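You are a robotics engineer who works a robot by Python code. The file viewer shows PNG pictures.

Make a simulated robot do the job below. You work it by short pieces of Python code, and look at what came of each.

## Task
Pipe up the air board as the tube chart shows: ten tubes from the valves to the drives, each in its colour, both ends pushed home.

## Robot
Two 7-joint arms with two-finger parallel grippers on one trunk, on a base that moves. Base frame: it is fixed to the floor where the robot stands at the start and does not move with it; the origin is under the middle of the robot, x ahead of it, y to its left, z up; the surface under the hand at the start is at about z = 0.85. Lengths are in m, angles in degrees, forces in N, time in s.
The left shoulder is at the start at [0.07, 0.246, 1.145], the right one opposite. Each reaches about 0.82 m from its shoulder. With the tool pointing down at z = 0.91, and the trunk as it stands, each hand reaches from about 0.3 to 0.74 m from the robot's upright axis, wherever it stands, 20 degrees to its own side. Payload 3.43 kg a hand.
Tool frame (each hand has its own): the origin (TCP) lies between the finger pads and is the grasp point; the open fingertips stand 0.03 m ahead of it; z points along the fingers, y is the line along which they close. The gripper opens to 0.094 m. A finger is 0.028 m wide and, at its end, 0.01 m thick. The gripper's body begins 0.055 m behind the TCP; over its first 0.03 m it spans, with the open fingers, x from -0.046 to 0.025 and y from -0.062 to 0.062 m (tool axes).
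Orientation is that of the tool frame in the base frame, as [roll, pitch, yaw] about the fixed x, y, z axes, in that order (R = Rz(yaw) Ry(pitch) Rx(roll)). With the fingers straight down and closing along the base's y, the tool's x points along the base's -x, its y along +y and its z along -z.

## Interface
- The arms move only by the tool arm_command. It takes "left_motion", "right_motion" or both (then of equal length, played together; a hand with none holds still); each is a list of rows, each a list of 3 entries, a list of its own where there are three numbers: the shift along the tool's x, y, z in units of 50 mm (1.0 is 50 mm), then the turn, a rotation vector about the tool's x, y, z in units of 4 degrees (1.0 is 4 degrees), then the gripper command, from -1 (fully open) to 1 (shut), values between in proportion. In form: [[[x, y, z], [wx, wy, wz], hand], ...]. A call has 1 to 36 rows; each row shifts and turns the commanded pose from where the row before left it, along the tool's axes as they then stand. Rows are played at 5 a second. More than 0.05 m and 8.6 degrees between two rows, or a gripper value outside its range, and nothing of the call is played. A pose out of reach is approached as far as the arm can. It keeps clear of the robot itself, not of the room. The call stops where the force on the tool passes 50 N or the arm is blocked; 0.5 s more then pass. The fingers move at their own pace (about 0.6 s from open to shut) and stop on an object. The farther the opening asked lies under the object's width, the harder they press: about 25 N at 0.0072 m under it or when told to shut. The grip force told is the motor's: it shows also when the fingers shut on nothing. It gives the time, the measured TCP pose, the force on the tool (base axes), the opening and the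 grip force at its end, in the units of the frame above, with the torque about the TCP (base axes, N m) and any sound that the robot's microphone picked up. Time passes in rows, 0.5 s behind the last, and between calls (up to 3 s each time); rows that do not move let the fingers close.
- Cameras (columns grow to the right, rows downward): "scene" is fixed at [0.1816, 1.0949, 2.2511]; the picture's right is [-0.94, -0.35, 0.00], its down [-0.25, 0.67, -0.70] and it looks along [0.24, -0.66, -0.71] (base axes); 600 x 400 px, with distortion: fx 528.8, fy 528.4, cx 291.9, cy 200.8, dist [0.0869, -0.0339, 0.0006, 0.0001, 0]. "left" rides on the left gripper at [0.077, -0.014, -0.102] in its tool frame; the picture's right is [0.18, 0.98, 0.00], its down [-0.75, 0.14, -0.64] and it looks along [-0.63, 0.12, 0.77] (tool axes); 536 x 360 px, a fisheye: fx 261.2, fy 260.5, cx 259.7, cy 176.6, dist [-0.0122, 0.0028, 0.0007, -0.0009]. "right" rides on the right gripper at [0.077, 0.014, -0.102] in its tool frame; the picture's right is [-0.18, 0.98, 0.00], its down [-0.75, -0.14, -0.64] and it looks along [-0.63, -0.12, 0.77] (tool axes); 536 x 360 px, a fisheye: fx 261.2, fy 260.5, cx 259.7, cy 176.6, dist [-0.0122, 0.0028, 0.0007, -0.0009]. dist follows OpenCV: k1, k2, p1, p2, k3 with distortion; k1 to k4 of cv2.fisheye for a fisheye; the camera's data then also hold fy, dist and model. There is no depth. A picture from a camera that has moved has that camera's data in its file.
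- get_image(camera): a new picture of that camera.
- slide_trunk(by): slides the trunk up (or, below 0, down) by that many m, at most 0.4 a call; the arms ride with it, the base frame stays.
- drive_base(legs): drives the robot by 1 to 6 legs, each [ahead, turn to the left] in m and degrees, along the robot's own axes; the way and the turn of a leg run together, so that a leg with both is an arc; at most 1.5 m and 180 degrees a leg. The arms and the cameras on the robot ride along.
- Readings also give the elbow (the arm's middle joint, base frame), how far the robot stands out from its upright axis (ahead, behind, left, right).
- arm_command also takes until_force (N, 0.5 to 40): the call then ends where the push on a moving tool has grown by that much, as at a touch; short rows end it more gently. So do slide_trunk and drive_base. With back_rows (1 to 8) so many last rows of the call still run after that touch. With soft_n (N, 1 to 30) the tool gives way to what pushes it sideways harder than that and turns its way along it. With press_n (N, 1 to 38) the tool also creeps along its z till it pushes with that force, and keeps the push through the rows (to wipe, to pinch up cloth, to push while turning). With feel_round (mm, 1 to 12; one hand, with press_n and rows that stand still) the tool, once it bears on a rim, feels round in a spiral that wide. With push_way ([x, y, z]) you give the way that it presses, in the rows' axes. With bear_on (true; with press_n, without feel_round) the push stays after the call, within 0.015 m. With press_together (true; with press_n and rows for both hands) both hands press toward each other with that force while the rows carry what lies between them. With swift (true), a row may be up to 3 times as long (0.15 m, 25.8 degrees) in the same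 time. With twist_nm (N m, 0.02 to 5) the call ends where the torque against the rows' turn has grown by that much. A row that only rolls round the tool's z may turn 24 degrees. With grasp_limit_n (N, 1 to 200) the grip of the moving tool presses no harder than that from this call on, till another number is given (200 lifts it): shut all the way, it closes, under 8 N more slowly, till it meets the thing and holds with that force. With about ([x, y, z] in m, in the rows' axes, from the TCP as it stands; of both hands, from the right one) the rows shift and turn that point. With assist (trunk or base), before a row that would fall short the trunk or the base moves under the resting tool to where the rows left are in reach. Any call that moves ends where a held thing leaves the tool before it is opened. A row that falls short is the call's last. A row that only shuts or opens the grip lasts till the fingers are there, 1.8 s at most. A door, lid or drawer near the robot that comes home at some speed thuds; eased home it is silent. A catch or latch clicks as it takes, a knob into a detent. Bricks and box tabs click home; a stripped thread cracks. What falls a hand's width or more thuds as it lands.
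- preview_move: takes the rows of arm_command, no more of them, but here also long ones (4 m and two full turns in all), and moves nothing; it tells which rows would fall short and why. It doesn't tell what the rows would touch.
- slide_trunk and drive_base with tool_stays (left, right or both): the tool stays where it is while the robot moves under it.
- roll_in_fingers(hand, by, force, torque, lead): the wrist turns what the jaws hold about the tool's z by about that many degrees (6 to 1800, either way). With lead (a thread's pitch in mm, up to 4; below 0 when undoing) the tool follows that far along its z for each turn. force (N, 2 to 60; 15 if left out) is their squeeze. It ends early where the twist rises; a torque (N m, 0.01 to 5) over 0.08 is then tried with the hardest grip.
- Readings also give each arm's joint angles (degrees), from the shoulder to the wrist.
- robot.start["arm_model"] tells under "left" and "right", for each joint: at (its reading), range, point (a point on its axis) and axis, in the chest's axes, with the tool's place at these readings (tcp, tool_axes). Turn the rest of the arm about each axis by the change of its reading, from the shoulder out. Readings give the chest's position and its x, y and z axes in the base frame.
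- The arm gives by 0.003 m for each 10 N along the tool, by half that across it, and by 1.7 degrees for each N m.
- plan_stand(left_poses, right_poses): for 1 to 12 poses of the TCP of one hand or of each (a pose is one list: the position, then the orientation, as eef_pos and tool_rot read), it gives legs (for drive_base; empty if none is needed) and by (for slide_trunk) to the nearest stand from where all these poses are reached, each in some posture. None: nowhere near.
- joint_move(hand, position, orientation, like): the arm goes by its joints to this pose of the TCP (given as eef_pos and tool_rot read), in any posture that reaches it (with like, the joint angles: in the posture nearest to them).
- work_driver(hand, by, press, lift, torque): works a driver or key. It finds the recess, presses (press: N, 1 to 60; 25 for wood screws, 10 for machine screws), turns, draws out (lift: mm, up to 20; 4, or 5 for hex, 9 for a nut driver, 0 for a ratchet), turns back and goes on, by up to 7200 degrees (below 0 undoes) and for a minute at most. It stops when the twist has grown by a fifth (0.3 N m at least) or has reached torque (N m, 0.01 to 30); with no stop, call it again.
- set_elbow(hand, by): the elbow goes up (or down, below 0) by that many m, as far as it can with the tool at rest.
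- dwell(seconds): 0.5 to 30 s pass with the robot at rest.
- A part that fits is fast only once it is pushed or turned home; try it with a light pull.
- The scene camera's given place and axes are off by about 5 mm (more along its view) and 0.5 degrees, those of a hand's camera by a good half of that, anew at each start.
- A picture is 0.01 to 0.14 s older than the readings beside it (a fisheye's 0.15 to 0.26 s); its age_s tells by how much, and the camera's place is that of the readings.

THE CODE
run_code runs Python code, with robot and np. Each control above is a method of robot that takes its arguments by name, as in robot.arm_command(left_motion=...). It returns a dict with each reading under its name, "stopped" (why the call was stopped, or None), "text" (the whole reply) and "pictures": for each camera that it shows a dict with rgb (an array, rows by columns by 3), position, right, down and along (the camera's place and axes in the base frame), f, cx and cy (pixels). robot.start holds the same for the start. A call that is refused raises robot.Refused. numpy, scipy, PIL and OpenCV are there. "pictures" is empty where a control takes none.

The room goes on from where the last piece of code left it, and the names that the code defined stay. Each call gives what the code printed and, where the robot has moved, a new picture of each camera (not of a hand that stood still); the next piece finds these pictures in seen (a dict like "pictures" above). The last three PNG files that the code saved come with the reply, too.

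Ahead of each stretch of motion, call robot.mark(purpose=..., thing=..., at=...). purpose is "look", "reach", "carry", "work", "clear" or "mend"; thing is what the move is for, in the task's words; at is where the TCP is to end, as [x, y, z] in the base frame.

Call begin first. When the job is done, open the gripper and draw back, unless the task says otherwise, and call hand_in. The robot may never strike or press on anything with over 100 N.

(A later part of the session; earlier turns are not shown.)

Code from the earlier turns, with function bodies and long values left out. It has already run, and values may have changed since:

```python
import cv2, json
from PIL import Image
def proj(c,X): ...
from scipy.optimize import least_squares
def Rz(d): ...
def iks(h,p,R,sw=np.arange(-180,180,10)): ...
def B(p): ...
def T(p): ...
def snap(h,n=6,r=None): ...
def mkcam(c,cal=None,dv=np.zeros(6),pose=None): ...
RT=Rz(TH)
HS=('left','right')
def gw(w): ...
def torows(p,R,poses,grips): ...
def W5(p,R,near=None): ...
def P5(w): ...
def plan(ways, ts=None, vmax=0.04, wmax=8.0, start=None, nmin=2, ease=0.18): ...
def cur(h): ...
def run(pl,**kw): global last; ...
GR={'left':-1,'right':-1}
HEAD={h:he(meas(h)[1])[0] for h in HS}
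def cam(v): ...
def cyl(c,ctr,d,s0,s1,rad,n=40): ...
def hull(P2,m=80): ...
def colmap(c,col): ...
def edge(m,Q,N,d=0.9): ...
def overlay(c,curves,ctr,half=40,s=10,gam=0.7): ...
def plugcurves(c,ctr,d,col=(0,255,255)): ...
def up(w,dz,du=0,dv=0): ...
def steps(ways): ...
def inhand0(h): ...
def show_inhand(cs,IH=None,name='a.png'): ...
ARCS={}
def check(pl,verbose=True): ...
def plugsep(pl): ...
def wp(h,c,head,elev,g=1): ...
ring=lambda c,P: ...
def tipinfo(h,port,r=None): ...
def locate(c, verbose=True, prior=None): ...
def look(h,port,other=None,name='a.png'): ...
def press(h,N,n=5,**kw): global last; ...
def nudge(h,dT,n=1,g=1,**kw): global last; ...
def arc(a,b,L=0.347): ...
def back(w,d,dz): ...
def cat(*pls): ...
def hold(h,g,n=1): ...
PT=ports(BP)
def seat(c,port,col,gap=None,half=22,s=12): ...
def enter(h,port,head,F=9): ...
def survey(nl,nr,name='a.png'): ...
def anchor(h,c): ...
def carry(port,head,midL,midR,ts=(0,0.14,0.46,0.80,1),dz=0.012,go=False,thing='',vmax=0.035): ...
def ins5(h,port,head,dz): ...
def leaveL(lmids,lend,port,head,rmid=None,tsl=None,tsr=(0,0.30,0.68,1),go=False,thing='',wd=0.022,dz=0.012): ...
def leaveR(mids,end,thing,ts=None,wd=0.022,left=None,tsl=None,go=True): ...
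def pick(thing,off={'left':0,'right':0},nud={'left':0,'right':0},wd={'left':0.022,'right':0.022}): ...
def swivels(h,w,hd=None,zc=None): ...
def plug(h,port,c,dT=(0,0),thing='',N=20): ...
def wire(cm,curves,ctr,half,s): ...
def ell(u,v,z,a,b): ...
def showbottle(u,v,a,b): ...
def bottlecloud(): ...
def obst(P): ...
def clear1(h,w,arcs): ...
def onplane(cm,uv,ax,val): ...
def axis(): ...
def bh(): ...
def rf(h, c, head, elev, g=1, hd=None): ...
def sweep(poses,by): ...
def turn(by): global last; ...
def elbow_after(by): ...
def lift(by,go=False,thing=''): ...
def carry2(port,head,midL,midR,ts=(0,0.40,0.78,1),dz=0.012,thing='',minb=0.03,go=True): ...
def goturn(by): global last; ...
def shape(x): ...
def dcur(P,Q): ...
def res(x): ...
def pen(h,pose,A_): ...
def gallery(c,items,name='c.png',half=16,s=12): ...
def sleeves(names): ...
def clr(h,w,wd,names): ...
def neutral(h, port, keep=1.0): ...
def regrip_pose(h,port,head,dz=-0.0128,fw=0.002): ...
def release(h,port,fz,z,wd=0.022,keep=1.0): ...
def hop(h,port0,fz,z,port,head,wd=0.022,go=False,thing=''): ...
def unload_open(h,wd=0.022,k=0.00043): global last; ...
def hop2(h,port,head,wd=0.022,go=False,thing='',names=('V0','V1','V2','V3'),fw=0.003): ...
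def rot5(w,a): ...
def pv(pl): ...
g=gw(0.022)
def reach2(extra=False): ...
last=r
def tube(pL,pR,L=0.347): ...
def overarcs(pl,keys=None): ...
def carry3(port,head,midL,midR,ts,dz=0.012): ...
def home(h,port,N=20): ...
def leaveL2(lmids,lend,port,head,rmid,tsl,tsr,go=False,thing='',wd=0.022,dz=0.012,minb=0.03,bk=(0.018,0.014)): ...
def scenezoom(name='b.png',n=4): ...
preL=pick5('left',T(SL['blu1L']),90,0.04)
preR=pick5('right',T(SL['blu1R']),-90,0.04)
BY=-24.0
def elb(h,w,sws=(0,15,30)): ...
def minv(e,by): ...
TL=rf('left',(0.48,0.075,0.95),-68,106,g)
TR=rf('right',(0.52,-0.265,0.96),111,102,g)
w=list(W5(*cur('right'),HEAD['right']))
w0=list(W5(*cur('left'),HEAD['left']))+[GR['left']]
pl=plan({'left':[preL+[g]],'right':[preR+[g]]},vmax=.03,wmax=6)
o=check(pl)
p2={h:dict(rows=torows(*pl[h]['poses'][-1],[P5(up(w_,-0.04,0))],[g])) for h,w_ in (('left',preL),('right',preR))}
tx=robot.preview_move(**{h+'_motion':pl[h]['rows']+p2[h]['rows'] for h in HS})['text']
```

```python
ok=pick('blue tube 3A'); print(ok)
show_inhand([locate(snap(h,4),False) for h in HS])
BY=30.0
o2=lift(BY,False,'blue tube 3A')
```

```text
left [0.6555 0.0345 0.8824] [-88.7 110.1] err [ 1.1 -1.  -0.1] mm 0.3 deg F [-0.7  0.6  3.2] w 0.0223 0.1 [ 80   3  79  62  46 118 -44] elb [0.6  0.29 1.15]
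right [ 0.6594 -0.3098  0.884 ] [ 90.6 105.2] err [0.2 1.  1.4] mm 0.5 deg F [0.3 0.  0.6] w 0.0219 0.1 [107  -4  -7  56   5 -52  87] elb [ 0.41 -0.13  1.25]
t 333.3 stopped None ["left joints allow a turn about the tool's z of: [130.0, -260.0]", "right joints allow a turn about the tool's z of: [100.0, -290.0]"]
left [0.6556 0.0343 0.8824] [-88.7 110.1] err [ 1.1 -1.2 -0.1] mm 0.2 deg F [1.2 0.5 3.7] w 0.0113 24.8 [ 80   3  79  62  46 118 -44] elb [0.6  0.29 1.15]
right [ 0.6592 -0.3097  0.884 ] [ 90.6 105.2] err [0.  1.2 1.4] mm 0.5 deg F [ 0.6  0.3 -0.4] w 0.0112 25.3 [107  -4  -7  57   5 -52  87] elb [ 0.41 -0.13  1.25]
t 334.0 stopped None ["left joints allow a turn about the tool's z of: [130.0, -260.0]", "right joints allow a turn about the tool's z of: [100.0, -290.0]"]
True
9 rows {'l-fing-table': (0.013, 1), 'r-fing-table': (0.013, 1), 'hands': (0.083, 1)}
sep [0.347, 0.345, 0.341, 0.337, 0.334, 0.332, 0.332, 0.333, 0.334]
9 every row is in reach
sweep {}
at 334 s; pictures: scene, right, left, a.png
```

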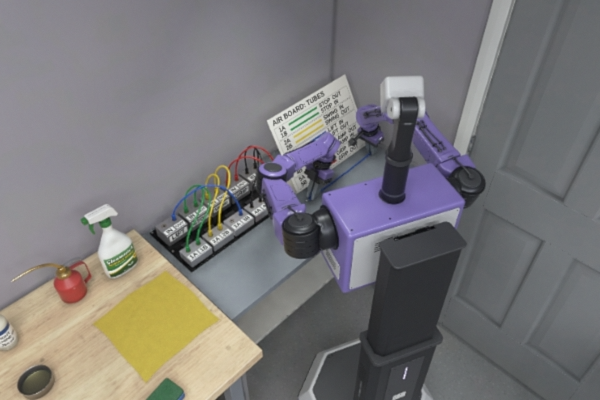

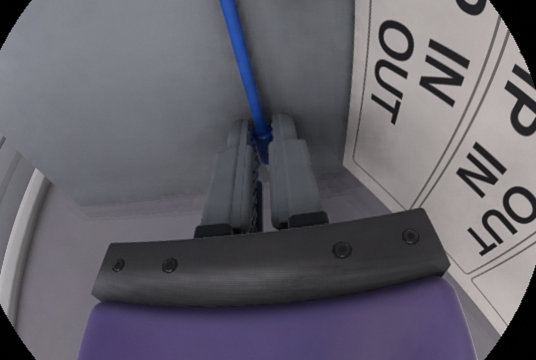

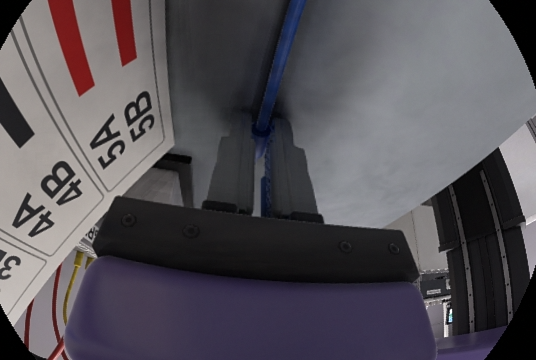

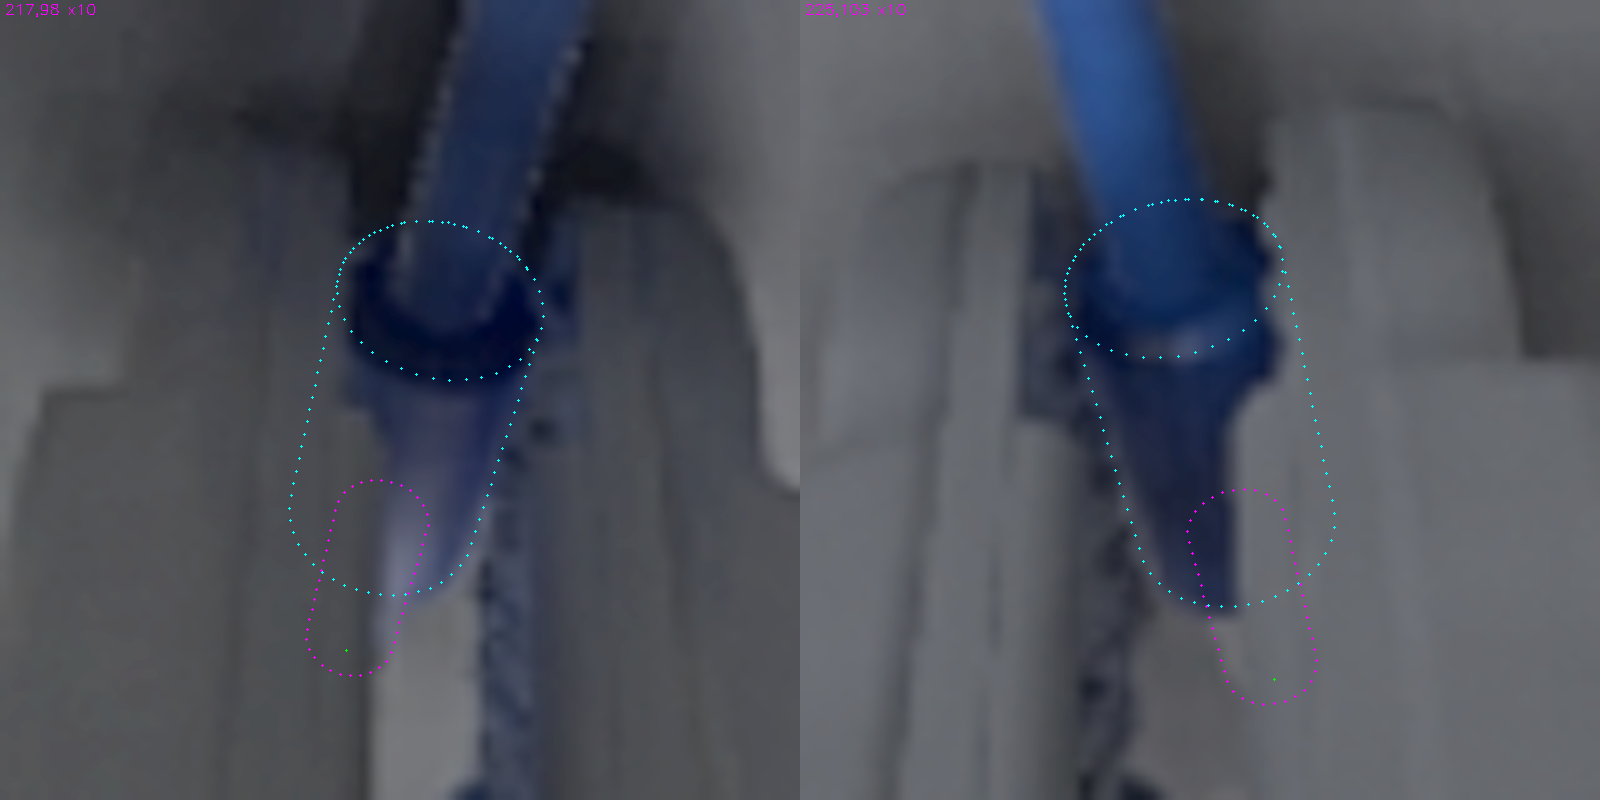

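```python
o2=lift(BY,True,'blue tube 3A')
if min(elbow_after(a)[1] for a in np.linspace(0,BY,8))>-0.28: turn(BY)
```

```text
9 rows {'l-fing-table': (0.013, 1), 'r-fing-table': (0.013, 1), 'hands': (0.083, 1)}
sep [0.347, 0.345, 0.341, 0.337, 0.334, 0.332, 0.332, 0.333, 0.334]
9 every row is in reach
sweep {}
left [0.633  0.1322 0.981 ] [-110.5   94.6] err [-1.1 -3.5  1.1] mm 0.7 deg F [ 0.1  0.4 -0.6] w 0.0112 24.9 [ 87  37  89 108  49 113 -52] elb [0.63 0.46 1.19]
right [ 0.5092 -0.1834  0.9775] [69.2 96.3] err [ 0.5  0.7 -0.9] mm 0.3 deg F [-0.5 -0.3 -0.3] w 0.0111 24.9 [148 -10   0 113  14 -40  99] elb [ 0.32 -0.06  1.42]
t 336.6 stopped None ["left joints allow a turn about the tool's z of: [130.0, -270.0]", "right joints allow a turn about the tool's z of: [30.0, -340.0]"]
[array([ 0.324, -0.062,  1.422]), array([ 0.371, -0.033,  1.422]), array([0.412, 0.004, 1.422]), array([0.446, 0.048, 1.422])] [0.514, 0.272, 0.457, 0.309]
left [0.6177 0.3719 0.9807] [-80.8  94.5]  F [-0.2 -0.2  0.5] w 0.0112 25.1 [ 87  37  89 108  49 113 -52] elb [0.46 0.65 1.18]
right [0.6656 0.0328 0.9774] [99.3 96.3]  F [-0.5 -0.7  0.2] w 0.0111 24.8 [148 -10   0 113  14 -40  99] elb [0.45 0.05 1.42]
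t 338.6 stopped None []
base heading 5.9 [0.179 0.221] [0.514, 0.272, 0.457, 0.31]
at 339 s; pictures: scene, right, left
```

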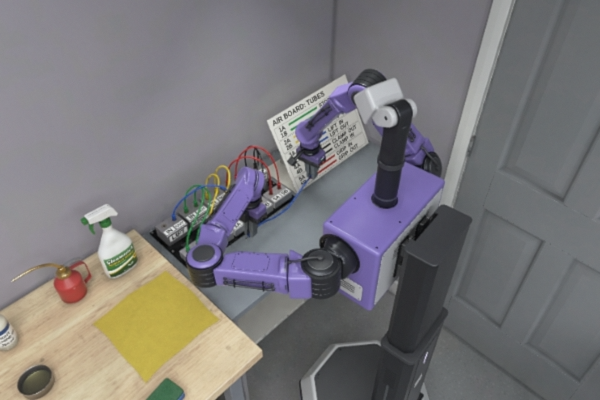

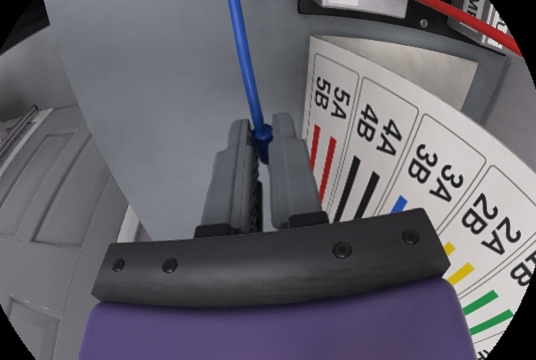

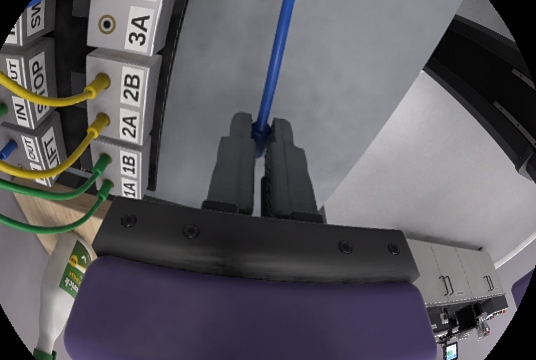

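```python
c=locate(snap('left',4)); im=cv2.resize(np.clip(c['rgb'],0,255).astype(np.uint8)[:300,:300],None,fx=3,fy=3,interpolation=cv2.INTER_CUBIC)
for k in ('1A','1B','2A','2B','3B'):
    for q in proj(c,ARCS[k][:50]@RT.T): cv2.circle(im,(int((q[0]+0.5)*3),int((q[1]+0.5)*3)),2,(255,0,255),-1)
Image.fromarray(im).save('a.png')
for hd in (-20,-24,-28,-32):
    w=ins5('left','D0',hd,-0.016); print(hd,clear1('left',w,{k:ARCS[k] for k in ('1A','1B','3B')}),[pen('left',P5(w),ARCS[k]) for k in ('1A','1B')])
for hd in (0,5,10,15,20):
    w=ins5('right','V4',hd,-0.016); print(hd,clr('right',w,0.022,['V3','V5']),pen('right',P5(w),ARCS['3B']))
```

```text
left ports ['V4'] shift [-0.8  0.8 -0.2] res 0.08
-20 {'1A': -0.0, '1B': 0.019, '3B': 0.018, 'bottle': 0.048, 'bench': 0.013} [(-10, [-11, 53, -93]), (21, [-18, 84, -79])]
-24 {'1A': 0.002, '1B': 0.026, '3B': 0.018, 'bottle': 0.041, 'bench': 0.009} [(-5, [-18, 58, -88]), (28, [22, 91, -81])]
-28 {'1A': 0.0, '1B': 0.033, '3B': 0.018, 'bottle': 0.033, 'bench': 0.008} [(1, [-25, 64, -83]), (35, [24, 98, -75])]
-32 {'1A': 0.008, '1B': 0.039, '3B': 0.019, 'bottle': 0.025, 'bench': 0.008} [(9, [-23, 72, -78]), (40, [27, 103, -69])]
0 {'V3': 0.0246, 'V5': 0.0147, '2B': 0.0272, '2A': 0.0643, '1A': 0.1253, '1B': 0.1094, 'table': 0.034, 'valves': 0.001} (13, [16, 42, 24])
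5 {'V3': 0.0244, 'V5': 0.0145, '2B': 0.0269, '2A': 0.0673, '1A': 0.1271, '1B': 0.1172, 'table': 0.034, 'valves': 0.001} (13, [15, 42, 20])
10 {'V3': 0.0242, 'V5': 0.014, '2B': 0.0268, '2A': 0.0687, '1A': 0.1289, '1B': 0.1201, 'table': 0.034, 'valves': 0.001} (12, [14, 41, 17])
15 {'V3': 0.0244, 'V5': 0.0127, '2B': 0.0267, '2A': 0.0686, '1A': 0.1307, '1B': 0.1206, 'table': 0.034, 'valves': 0.001} (12, [13, 41, 13])
20 {'V3': 0.0245, 'V5': 0.0093, '2B': 0.0269, '2A': 0.0687, '1A': 0.1318, '1B': 0.1207, 'table': 0.034, 'valves': 0.001} (10, [12, 39, 10])
at 339 s; pictures: a.png
```

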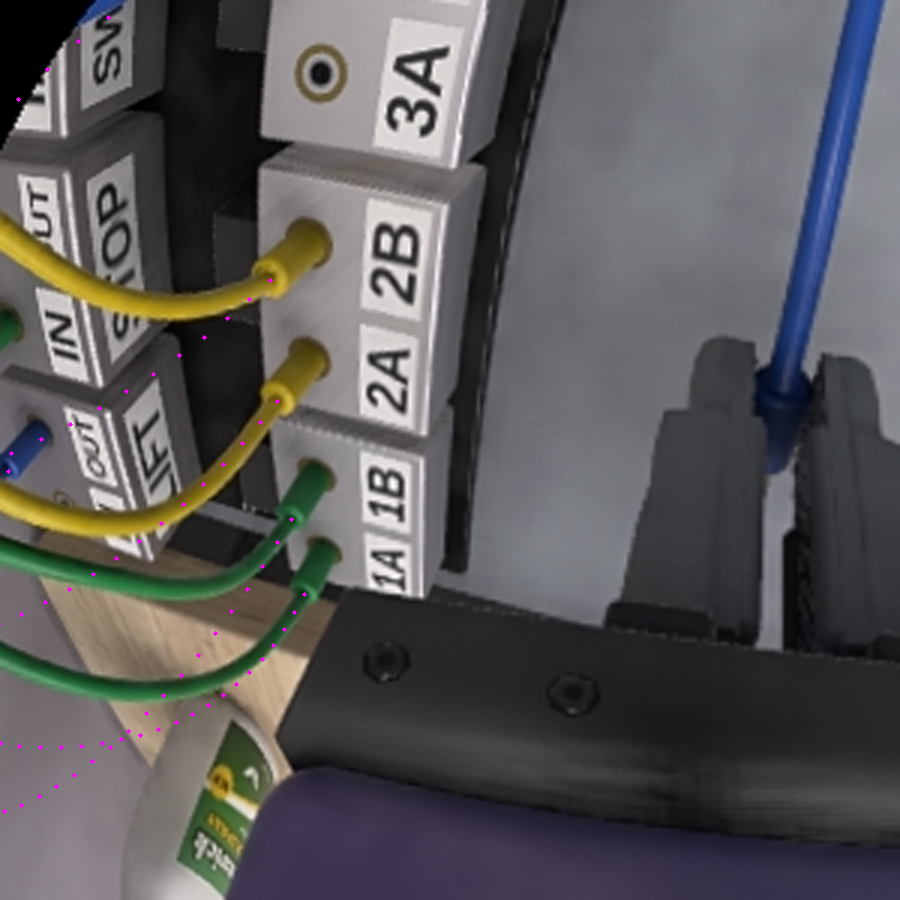

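```python
HD=-27
midL=[((0.67,0.545,1.04),-55,55),((0.79,0.56,1.06),-36,32),((0.872,0.542,1.03),HD-1,23)]
midR=[((0.655,0.255,1.0),70,55),((0.68,0.36,1.035),36,26),((0.708,0.388,1.04),21,16),((0.715,0.39,1.03),17,15)]
pl,o,tx,hov=carry3('D0',HD,midL,midR,[0,0.36,0.60,0.80,1])
p2={'left':dict(rows=torows(*pl['left']['poses'][-1],[P5(ins5('left','D0',HD,z)) for z in (-0.005,-0.028)],[1,1])),'right':dict(rows=[[[0,0,0],[0,0,0],1]]*2)}
t2=robot.preview_move(**{h+'_motion':pl[h]['rows']+p2[h]['rows'] for h in HS})['text']; print(t2)
p3={'right':dict(rows=torows(*pl['right']['poses'][-1],[P5(ins5('right','V4',9,z)) for z in (0.06,0.012,-0.028)],[1,1,1])),'left':dict(rows=[[[0,0,0],[0,0,0],1]]*3)}
print(robot.preview_move(**{h+'_motion':pl[h]['rows']+p3[h]['rows'] for h in HS})['text'])
```

```text
21 rows {'l-fing-drives': (0.029, 21), 'l-arc-1A': (0.005, 21), 'l-arc-1B': (0.029, 19), 'l-arc-3B': (0.024, 21), 'hands': (0.117, 1)}
sep [0.332, 0.332, 0.331, 0.328, 0.324, 0.317, 0.307, 0.293, 0.276, 0.261, 0.249, 0.239, 0.232, 0.228, 0.227, 0.226, 0.225, 0.226, 0.229, 0.234, 0.238]
(13, {'1A': 0.16, '1B': 0.197})
(14, {'1A': 0.153, '1B': 0.161})
(15, {'2A': 0.249, '1A': 0.149, '1B': 0.143})
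(16, {'2A': 0.215, '1A': 0.137, '1B': 0.116})
(17, {'2A': 0.173, '1A': 0.122, '1B': 0.098})
(18, {'2A': 0.147, '1A': 0.107, '1B': 0.08})
(19, {'2A': 0.126, '1A': 0.087, '1B': 0.057})
(20, {'2A': 0.115, '1A': 0.072, '1B': 0.04})
(21, {'2A': 0.107, '1A': 0.063, '1B': 0.03})
every row is in reach bottle (0.035, 19) pen [78, 67, 60, 56, 54, 58, 36, 19, 10, 7]
every row is in reach
every row is in reach
at 339 s; pictures: scene
```

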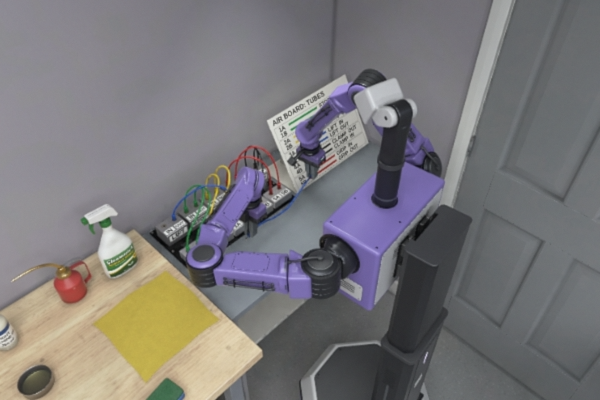

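```python
robot.mark(purpose='carry',thing='blue tube 3A',at=[float(x) for x in B(hov[:3])]); run(pl)
c=look('left','D0','right')
```

```text
left [0.8579 0.5492 0.9601] [-27.1  21.4] err [-0.5 -0.5 -1.8] mm 0.2 deg F [-0.4  0.6  0.3] w 0.0112 25.2 [ 53  50 118  76  99  20 -44] elb [0.37 0.69 1.08]
right [0.6893 0.3827 1.0402] [16.8 14.9] err [ 0.2  0.6 -0.8] mm 0.3 deg F [-0.3 -0.  -0.1] w 0.0111 25.6 [119 -10  51 104   6  87 109] elb [0.52 0.08 1.32]
t 343.3 stopped None ["left joints allow a turn about the tool's z of: [130.0, -250.0]", "right joints allow a turn about the tool's z of: [140.0, -30.0]"]
left ports [] shift [0. 0. 0.] res None
tip-port [-1.3 -0.1 10.5] axis [-0.022  0.013 -1.   ]
right ports [] shift [0. 0. 0.] res None
at 344 s; pictures: scene, right, left, a.png
```

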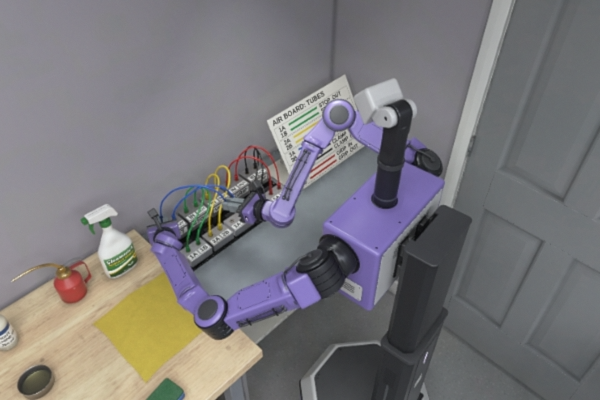

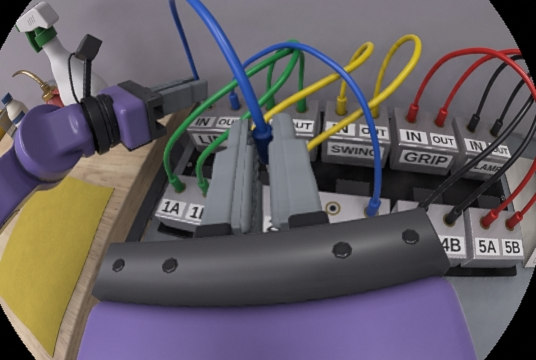

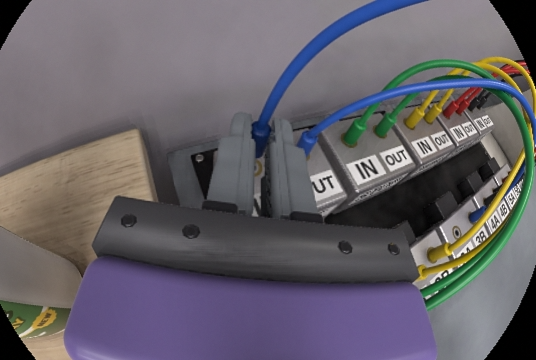

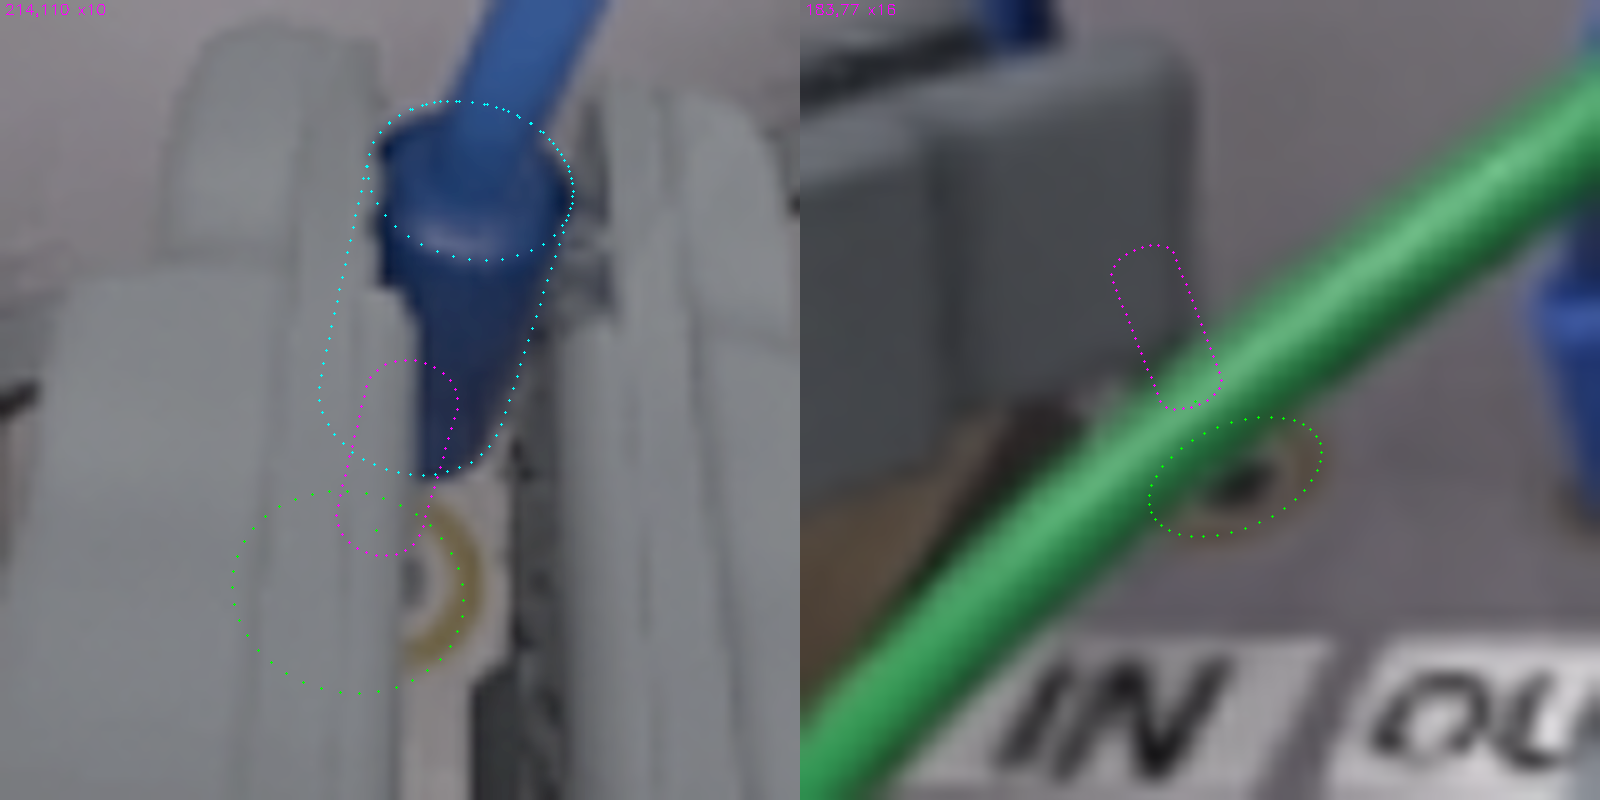

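```python
from scipy.ndimage import map_coordinates
c=locate(snap('left',8),False)
rgb=c['rgb'].astype(float); brass=(rgb[...,0]+rgb[...,1])/2-rgb[...,2]
def ringpts(port,r,sh,a0=0,a1=360):
    a=np.radians(np.linspace(a0,a1,72)); return proj(c,PT[port]-B(np.array(sh)*1e-3)+np.c_[r*np.cos(a),r*np.sin(a),0*a])
def samp(m,Q): return map_coordinates(m,[Q[:,1],Q[:,0]],order=1)
def sc(port,sh):
    Q=ringpts(port,0.0069,sh); m=(Q[:,0]>256.5)&(Q[:,0]<266) if port=='D0' else np.ones(len(Q),bool)
    Q0=ringpts(port,0.0069,(0.6,1.2,0)); m=(Q0[:,0]>256.5) if port=='D0' else m
    return samp(brass,Q[m]).mean()
G=np.arange(-3,3.01,0.2)
for port in ('D0','V4'):
    b=max(((sc(port,(a,b_,0)),a,b_) for a in G for b_ in G)); print(port,np.round(b,2))
dn=np.array([0,0,-1.])
for port,col in (('D1','blu'),('D2','grn'),('D3','grn')):
    m=colmap(c,col)
    def f(a,b_):
        A_,B_=cyl(c,PT[port]-B(np.array([a,b_,0])*1e-3)+[0,0,0.0115],dn,-0.011,0.011,0.006); Q,N=hull(np.vstack([A_,B_])); return edge(m,Q,N).mean()
    print(port,np.round(max((f(a,b_),a,b_) for a in G[::2] for b_ in G[::2]),2))
```

```text
D0 [28.89 -0.8   2.4 ]
V4 [36.39  3.    2.6 ]
D1 [ 4.19 -1.    3.  ]
D2 [ 5.47 -1.    3.  ]
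D3 [ 5.44 -0.2   2.6 ]
at 348 s; pictures: none, as the robot has not moved
```

```python
def pixfit(c,port,col,rng=4):
    G=np.arange(-rng,rng+0.01,0.25)
    if col=='ring':
        rgb=c['rgb'].astype(float); m=(rgb[...,0]+rgb[...,1])/2-rgb[...,2]; a=np.linspace(0,2*np.pi,90,endpoint=False)
        Q=proj(c,PT[port]+0.0069*np.c_[np.cos(a),np.sin(a),0*a]); P=PT[port]
        if port=='D0' and c['hand']=='left': Q=Q[Q[:,0]>254.5]
        s,a,b=max((samp(m,Q+[a,b]).mean(),a,b) for a in G for b in G)
    else:
        m=colmap(c,col); P=PT[port]+[0,0,0.0115]; Q,N=hull(np.vstack(cyl(c,P,dn,-0.011,0.011,0.006)))
        s,a,b=max((edge(m,Q+[a,b],N).mean(),a,b) for a in G for b in G)
    return P,proj(c,P)[0]+[a,b],(round(s,1),a,b)
def solve(c,items,sig=0.4):
    F={p_:pixfit(c,p_,col) for p_,col in items}; print({k:v[2] for k,v in F.items()})
    def res(x):
        k=mkcam(c0,None,x); return np.r_[x/np.r_[[0.0015]*3,[0.003]*3],((proj(k,[v[0] for v in F.values()])-np.array([v[1] for v in F.values()]))/sig).ravel()]
    s=least_squares(res,np.zeros(6),x_scale=0.001,loss='soft_l1',f_scale=1.5); print('shift',(T(s.x[:3])*1000).round(1),np.degrees(s.x[3:]).round(2),'res',(s.fun[6:]*sig).round(1))
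    return mkcam(c0,None,s.x)
c0=snap('left',6); c=mkcam(c0)
k=solve(c,(('D0','ring'),('V4','ring'),('D1','blu'),('D2','grn'),('D3','grn'),('D4','yel'),('D5','yel'),('V3','yel')))
ctr,d=inhand0('left'); C_,D_=k['P']+k['R']@ctr,k['R']@d; print('tip-port',(T(C_+0.027*D_-PT['D0'])*1000).round(1))
Image.fromarray(overlay(k,plugcurves(k,C_,D_)+[(ring(k,PT['D0']),(0,255,0))],proj(k,C_+0.012*D_)[0],40,10)).save('a.png')
gallery(k,(('D1','blu'),('D2','grn'),('D3','grn'),('D4','yel'),('D5','yel'),('V3','yel'),('V2','yel'),('V5','blu')),half=18,s=10)
```

```text
{'D0': (np.float64(29.0), np.float64(2.5), np.float64(-1.75)), 'V4': (np.float64(59.1), np.float64(4.0), np.float64(4.0)), 'D1': (np.float64(4.6), np.float64(3.25), np.float64(-2.75)), 'D2': (np.float64(5.4), np.float64(2.0), np.float64(-1.5)), 'D3': (np.float64(5.5), np.float64(1.5), np.float64(-0.75)), 'D4': (np.float64(6.3), np.float64(1.25), np.float64(-0.5)), 'D5': (np.float64(5.7), np.float64(2.0), np.float64(-0.5)), 'V3': (np.float64(5.8), np.float64(0.75), np.float64(-0.75))}
shift [-0.4  1.7 -1.3] [-0.02  0.02  0.27] res [-0.1 -0.3 -2.6 -4.4 -0.8  1.   0.2  0.3  0.5 -0.1  0.5 -0.1 -0.4  0.2  0.9  0. ]
tip-port [-1.7  1.7  9.3]
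at 351 s; pictures: a.png, c.png
```

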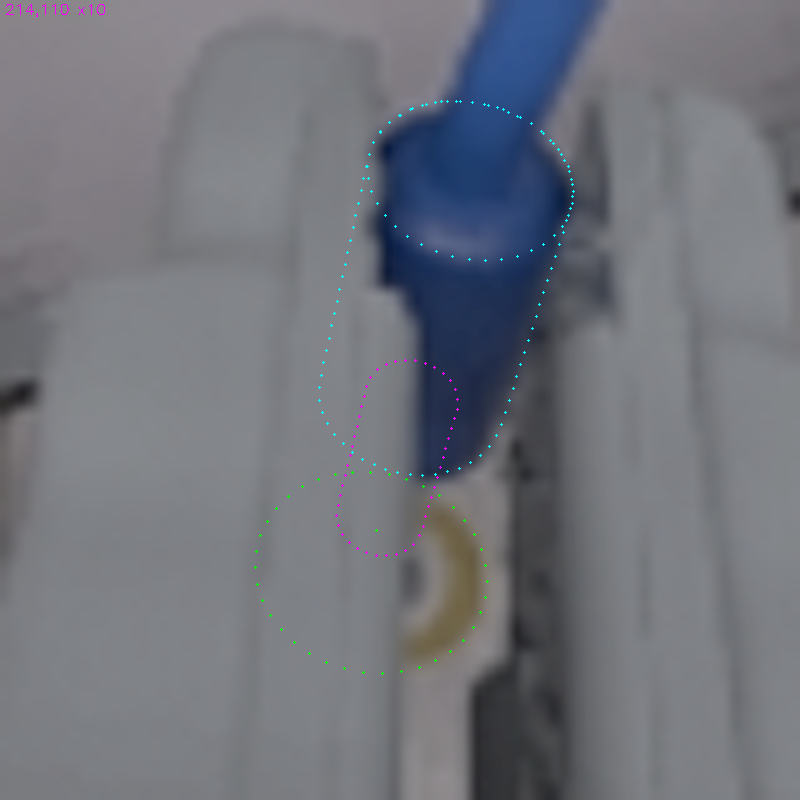

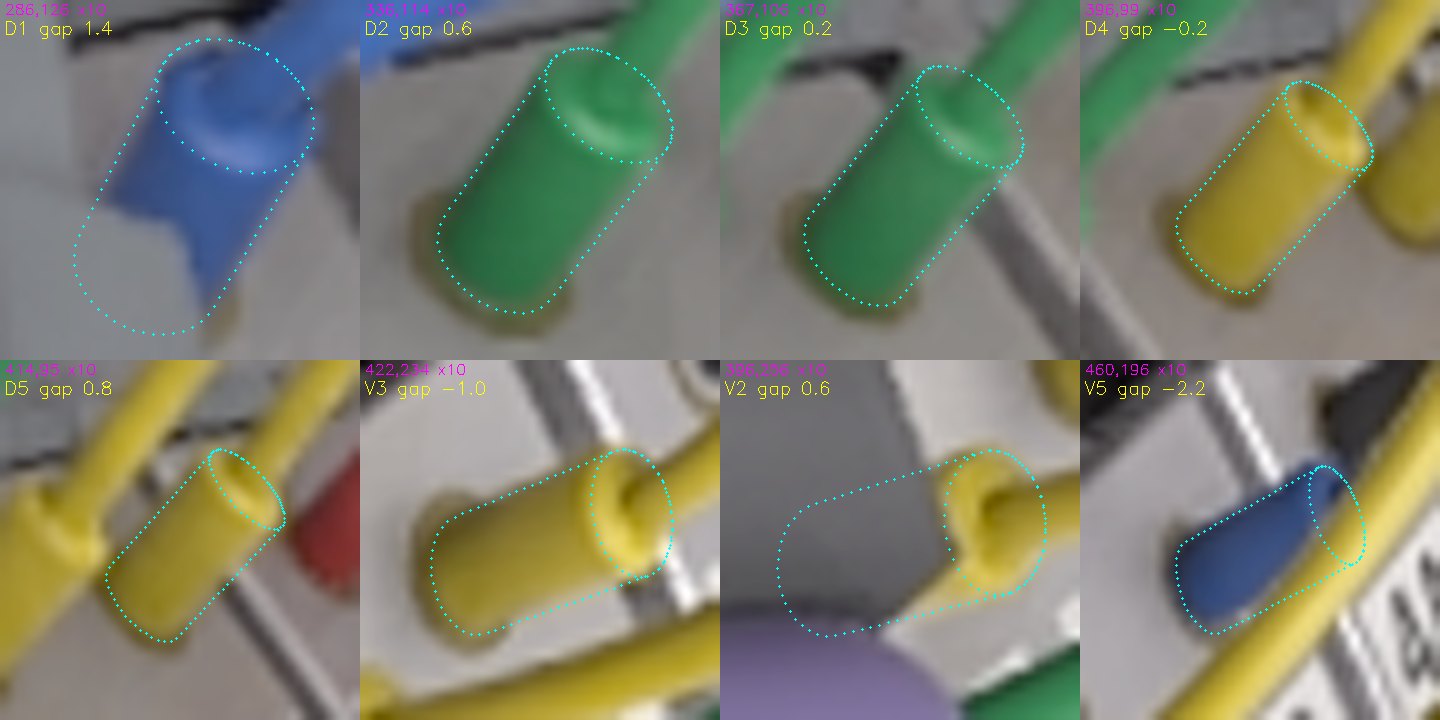

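```python
ok=plug('left','D0',k,(0,0),'blue tube 3A'); print(ok)
```

```text
left [0.8585 0.5486 0.945 ] [-26.9  20.7] err [ 0.1 -1.1  4.1] mm 0.6 deg F [0.7 1.  3.1] w 0.0112 25.2 [ 50  48 120  74 102  20 -50] elb [0.38 0.69 1.07]
t 352.5 stopped None ["left joints allow a turn about the tool's z of: [120.0, -260.0]"]
entered [ 0.7 -1.7 -4.6]
left [0.8591 0.5486 0.9343] [-26.9  19.9]  F [-1.9  2.3 15.1] w 0.0112 25.0 [ 47  46 123  72 105  20 -56] elb [0.37 0.68 1.06]
t 354.5 stopped None ["left joints allow a turn about the tool's z of: [120.0, -260.0]", 'heard: snap']
snap True
left [0.8592 0.5485 0.9344] [-26.7  19.9]  F [0.6 1.1 7.6] w 0.0112 25.2 [ 48  46 123  73 104  19 -54] elb [0.38 0.68 1.06]
t 355.4 stopped None ["left joints allow a turn about the tool's z of: [120.0, -260.0]"]
rest force 7.6 depth -15.3
True
at 356 s; pictures: scene, left
```

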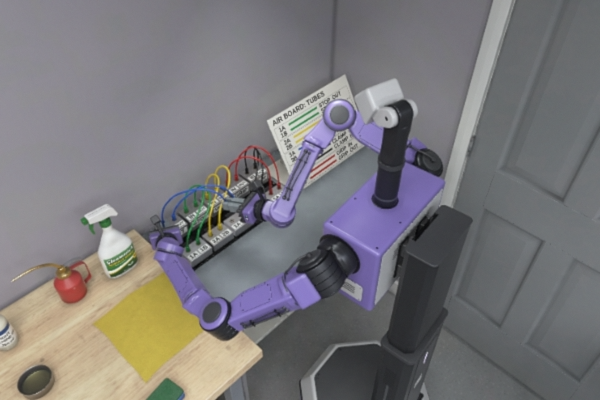

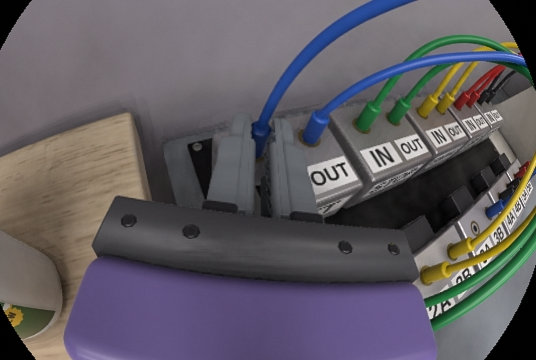

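```python
hovR=ins5('right','V4',9,0.012)
pl=plan({'right':[wp('right',(0.735,0.356,0.965),11,15),hovR+[1]]},ts=[0,0.62,1],vmax=0.022,wmax=6); o=check(pl); plugsep(pl); tx=pv(pl); print(tx)
if 'every row' in tx:
    robot.mark(purpose='carry',thing='blue tube 3A',at=[float(x) for x in B(hovR[:3])]); run(pl)
    c=look('right','V4','left',name='b.png')
    c0=snap('right',6); c=mkcam(c0)
```

```text
8 rows {'r-fing-valves': (0.029, 8), 'r-arc-2B': (0.028, 6), 'r-arc-3B': (0.016, 6), 'hands': (0.14, 1)}
sep [0.249, 0.247, 0.245, 0.242, 0.238, 0.234, 0.231, 0.229]
every row is in reach
right [0.7251 0.3453 0.9421] [ 8.8 15.5] err [0.3 0.2 2.6] mm 0.3 deg F [-0.3  0.2 -1.4] w 0.0111 25.5 [104 -12  42  92  -1  91 112] elb [0.54 0.09 1.24]
t 361.3 stopped None ["right joints allow a turn about the tool's z of: [130.0, -40.0]"]
right ports [] shift [0. 0. 0.] res None
tip-port [-0.5  0.4 13.7] axis [-0.008  0.002 -1.   ]
left ports [] shift [0. 0. 0.] res None
at 361 s; pictures: scene, right, b.png
```

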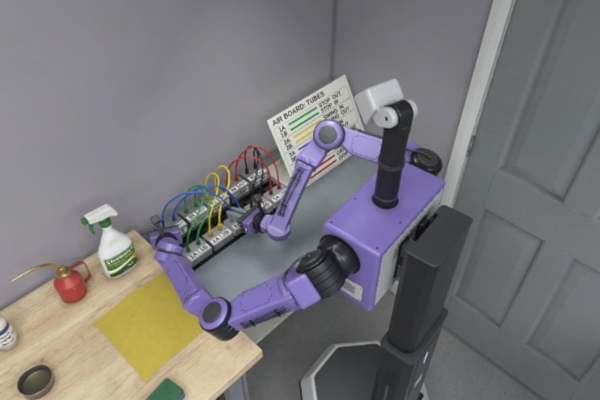

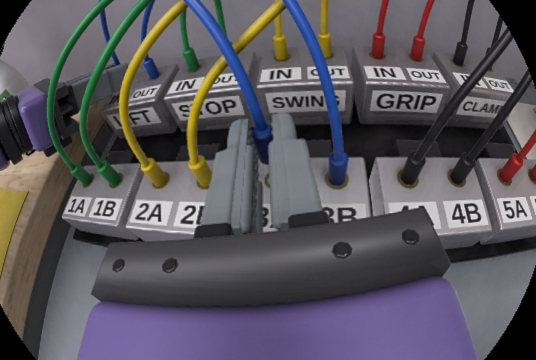

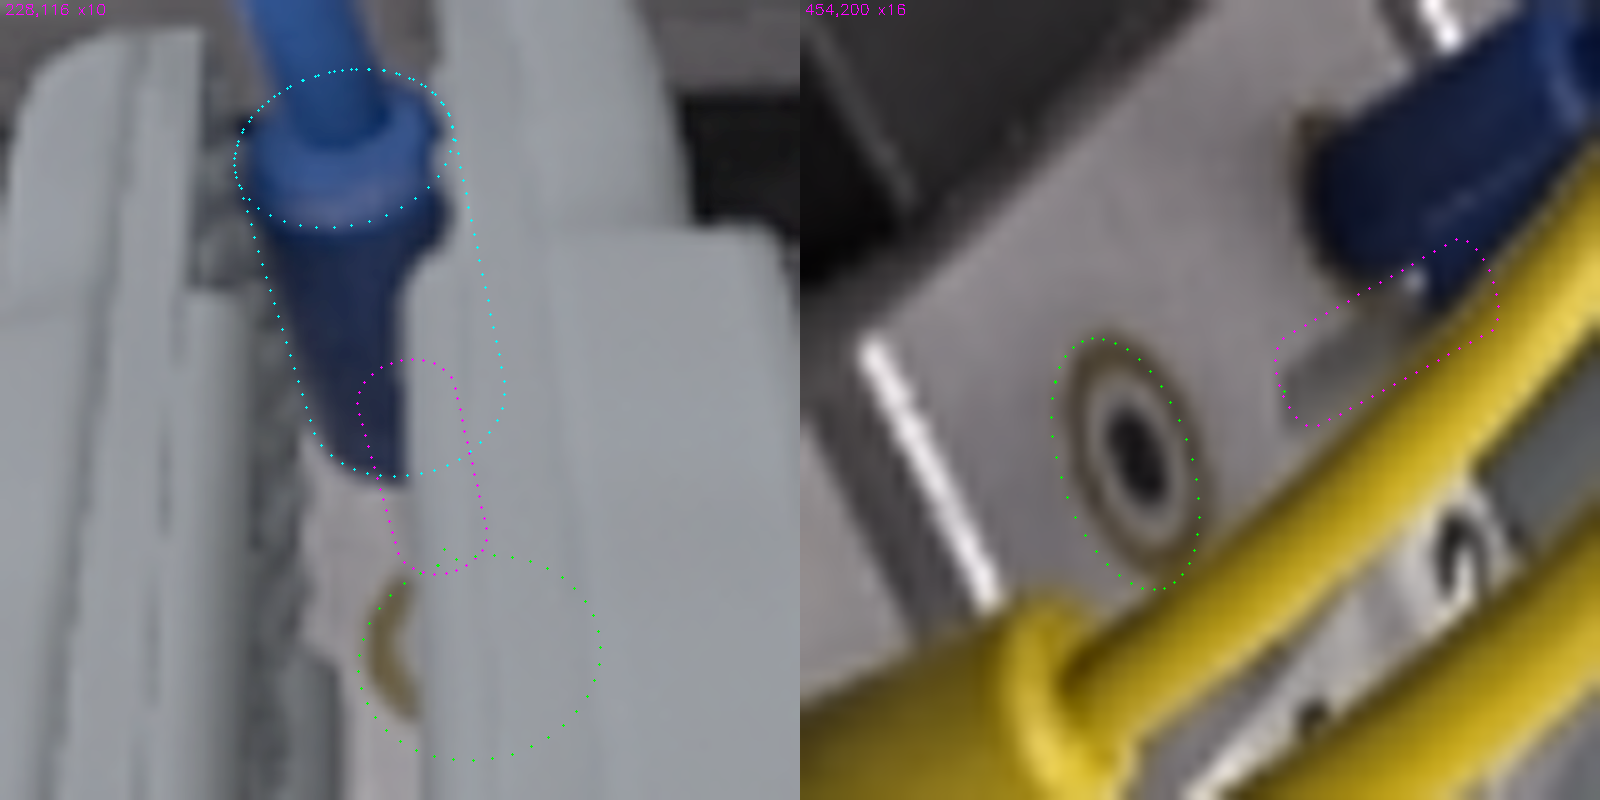

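```python
k=solve(c,(('V0','grn'),('V1','grn'),('V2','yel'),('V5','blu'),('V8','red'),('D1','blu'),('D3','grn'),('D4','yel'),('D6','red'),('D7','red')))
ctr,d=inhand0('right'); C_,D_=k['P']+k['R']@ctr,k['R']@d; e=T(C_+0.027*D_-PT['V4'])*1000; print('tip-port',e.round(1))
Image.fromarray(overlay(k,plugcurves(k,C_,D_)+[(ring(k,PT['V4']),(0,255,0))],proj(k,C_+0.012*D_)[0],40,10)).save('a.png')
if np.hypot(e[0],e[1])<2.5:
    ok=plug('right','V4',k,(0,0),'blue tube 3A'); print(ok); ARCS['3A']=arc('D0','V4')
```

```text
{'V0': (np.float64(4.9), np.float64(0.5), np.float64(-1.25)), 'V1': (np.float64(4.7), np.float64(0.0), np.float64(-2.0)), 'V2': (np.float64(5.9), np.float64(0.0), np.float64(-1.75)), 'V5': (np.float64(5.4), np.float64(0.0), np.float64(-2.5)), 'V8': (np.float64(5.8), np.float64(0.5), np.float64(-2.0)), 'D1': (np.float64(6.2), np.float64(0.25), np.float64(-1.5)), 'D3': (np.float64(3.9), np.float64(3.25), np.float64(4.0)), 'D4': (np.float64(6.7), np.float64(0.25), np.float64(-1.0)), 'D6': (np.float64(6.1), np.float64(0.25), np.float64(-1.0)), 'D7': (np.float64(6.2), np.float64(0.25), np.float64(-0.75))}
shift [-1.3  0.1 -1. ] [-0.02 -0.18  0.07] res [-0.3 -0.3  0.2  0.3  0.2 -0.1  0.3  0.3 -0.1  0.3  0.3  0.5 -2.8 -5.   0.1 -0.  -0.1 -0.  -0.2 -0.2]
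tip-port [-1.7  0.6 12.9]
right [0.7256 0.3454 0.9194] [ 9.  14.8] err [0.8 0.3 0.9] mm 0.5 deg F [-1.5  0.4  3.5] w 0.0111 24.7 [ 99 -12  42  90  -6  93 110] elb [0.54 0.09 1.22]
t 363.0 stopped None ["right joints allow a turn about the tool's z of: [120.0, -50.0]"]
entered [ 0.8 -0.4 -7.7]
right [0.725  0.345  0.9117] [ 9.  14.1]  F [-3.5 -2.  15.6] w 0.0111 24.2 [ 97 -12  41  88  -7  93 111] elb [0.55 0.09 1.21]
t 364.8 stopped None ["right joints allow a turn about the tool's z of: [120.0, -50.0]", 'heard: snap']
snap True
right [0.7253 0.3452 0.9121] [ 8.9 14.6]  F [-2.  -0.3  1.6] w 0.0111 24.9 [ 98 -12  41  89  -6  93 110] elb [0.54 0.09 1.21]
t 365.6 stopped None ["right joints allow a turn about the tool's z of: [120.0, -50.0]"]
rest force 1.6 depth -15.0
True
at 366 s; pictures: scene, right, a.png
```

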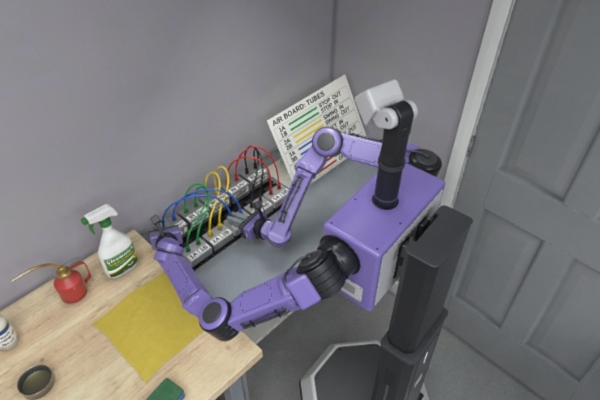

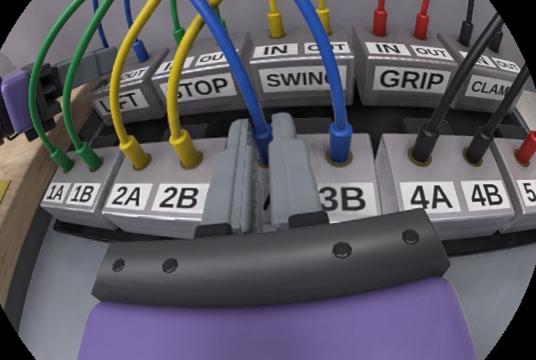

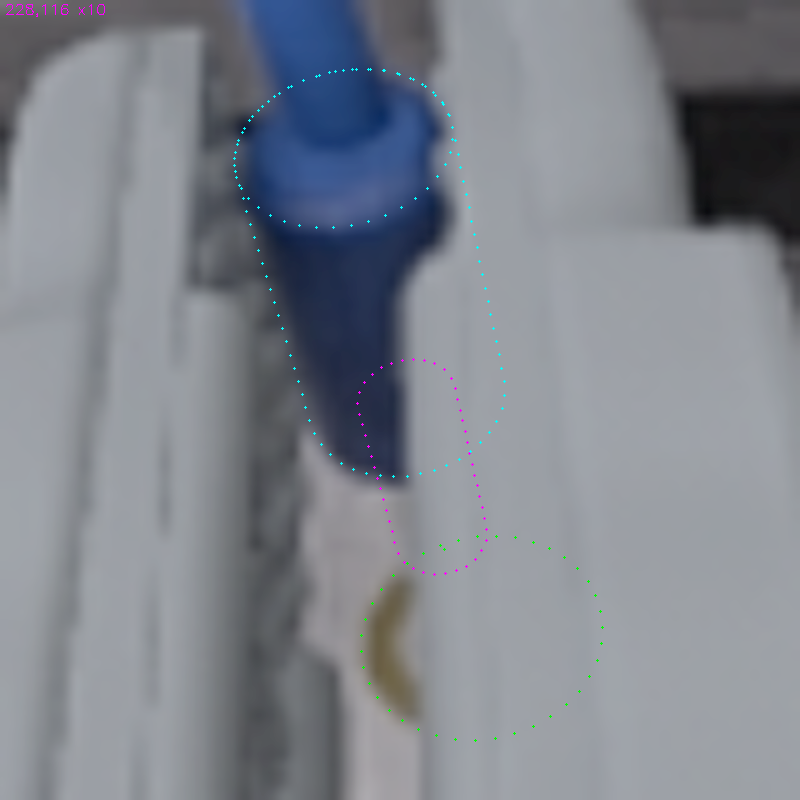

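```python
fz=last['left_force'][2]; print(last['left_force'],last['right_force'])
wl=list(W5(*cur('left'),HEAD['left'])); wl1=up(wl,max(0,fz-1.5)*0.0007,0); wr=list(W5(*cur('right'),HEAD['right']))
robot.mark(purpose='clear',thing='blue tube 3A',at=[float(x) for x in B(wl1[:3])])
r=run(steps({'left':[wl1+[1],wl1+[gw(0.024)]],'right':[wr+[1],wr+[gw(0.024)]]}))
def sheet(c,items,name,half=24,s=8):
    ims=[]
    for p_ in items:
        im=overlay(c,[],proj(c,PT[p_]+[0,0,0.008])[0],half,s); cv2.putText(im,p_,(4,34),0,0.7,(255,255,0),2); ims.append(im)
    while len(ims)%4: ims.append(np.zeros_like(ims[0]))
    Image.fromarray(np.vstack([np.hstack(ims[i:i+4]) for i in range(0,len(ims),4)])).save(name)
cl_=mkcam(snap('left',8)); cr_=mkcam(snap('right',8))
sheet(cl_,['D0','D1','D2','D3','D4','D5','V3','V4'],'a.png')
sheet(cr_,['V0','V1','V2','V3','V4','V5','V6','V7'],'b.png')
```

```text
[0.7, 0.0, 8.2] [-1.9, 0.6, 1.6]
left [0.8591 0.5495 0.9349] [-27.1  21.2] err [ 0.8 -0.1 -0.7] mm 0.2 deg F [-0.6  0.1  0. ] w 0.0241 0.0 [ 50  47 121  73 103  20 -52] elb [0.38 0.69 1.07]
right [0.7257 0.345  0.9127] [ 8.9 15.5] err [ 0.9 -0.1  1.1] mm 0.3 deg F [ 0.7  0.1 -0.8] w 0.0242 0.0 [ 98 -12  42  89  -6  92 110] elb [0.55 0.09 1.21]
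t 367.0 stopped None ["left joints allow a turn about the tool's z of: [120.0, -260.0]", "right joints allow a turn about the tool's z of: [120.0, -50.0]"]
at 367 s; pictures: scene, right, left, a.png, b.png
```

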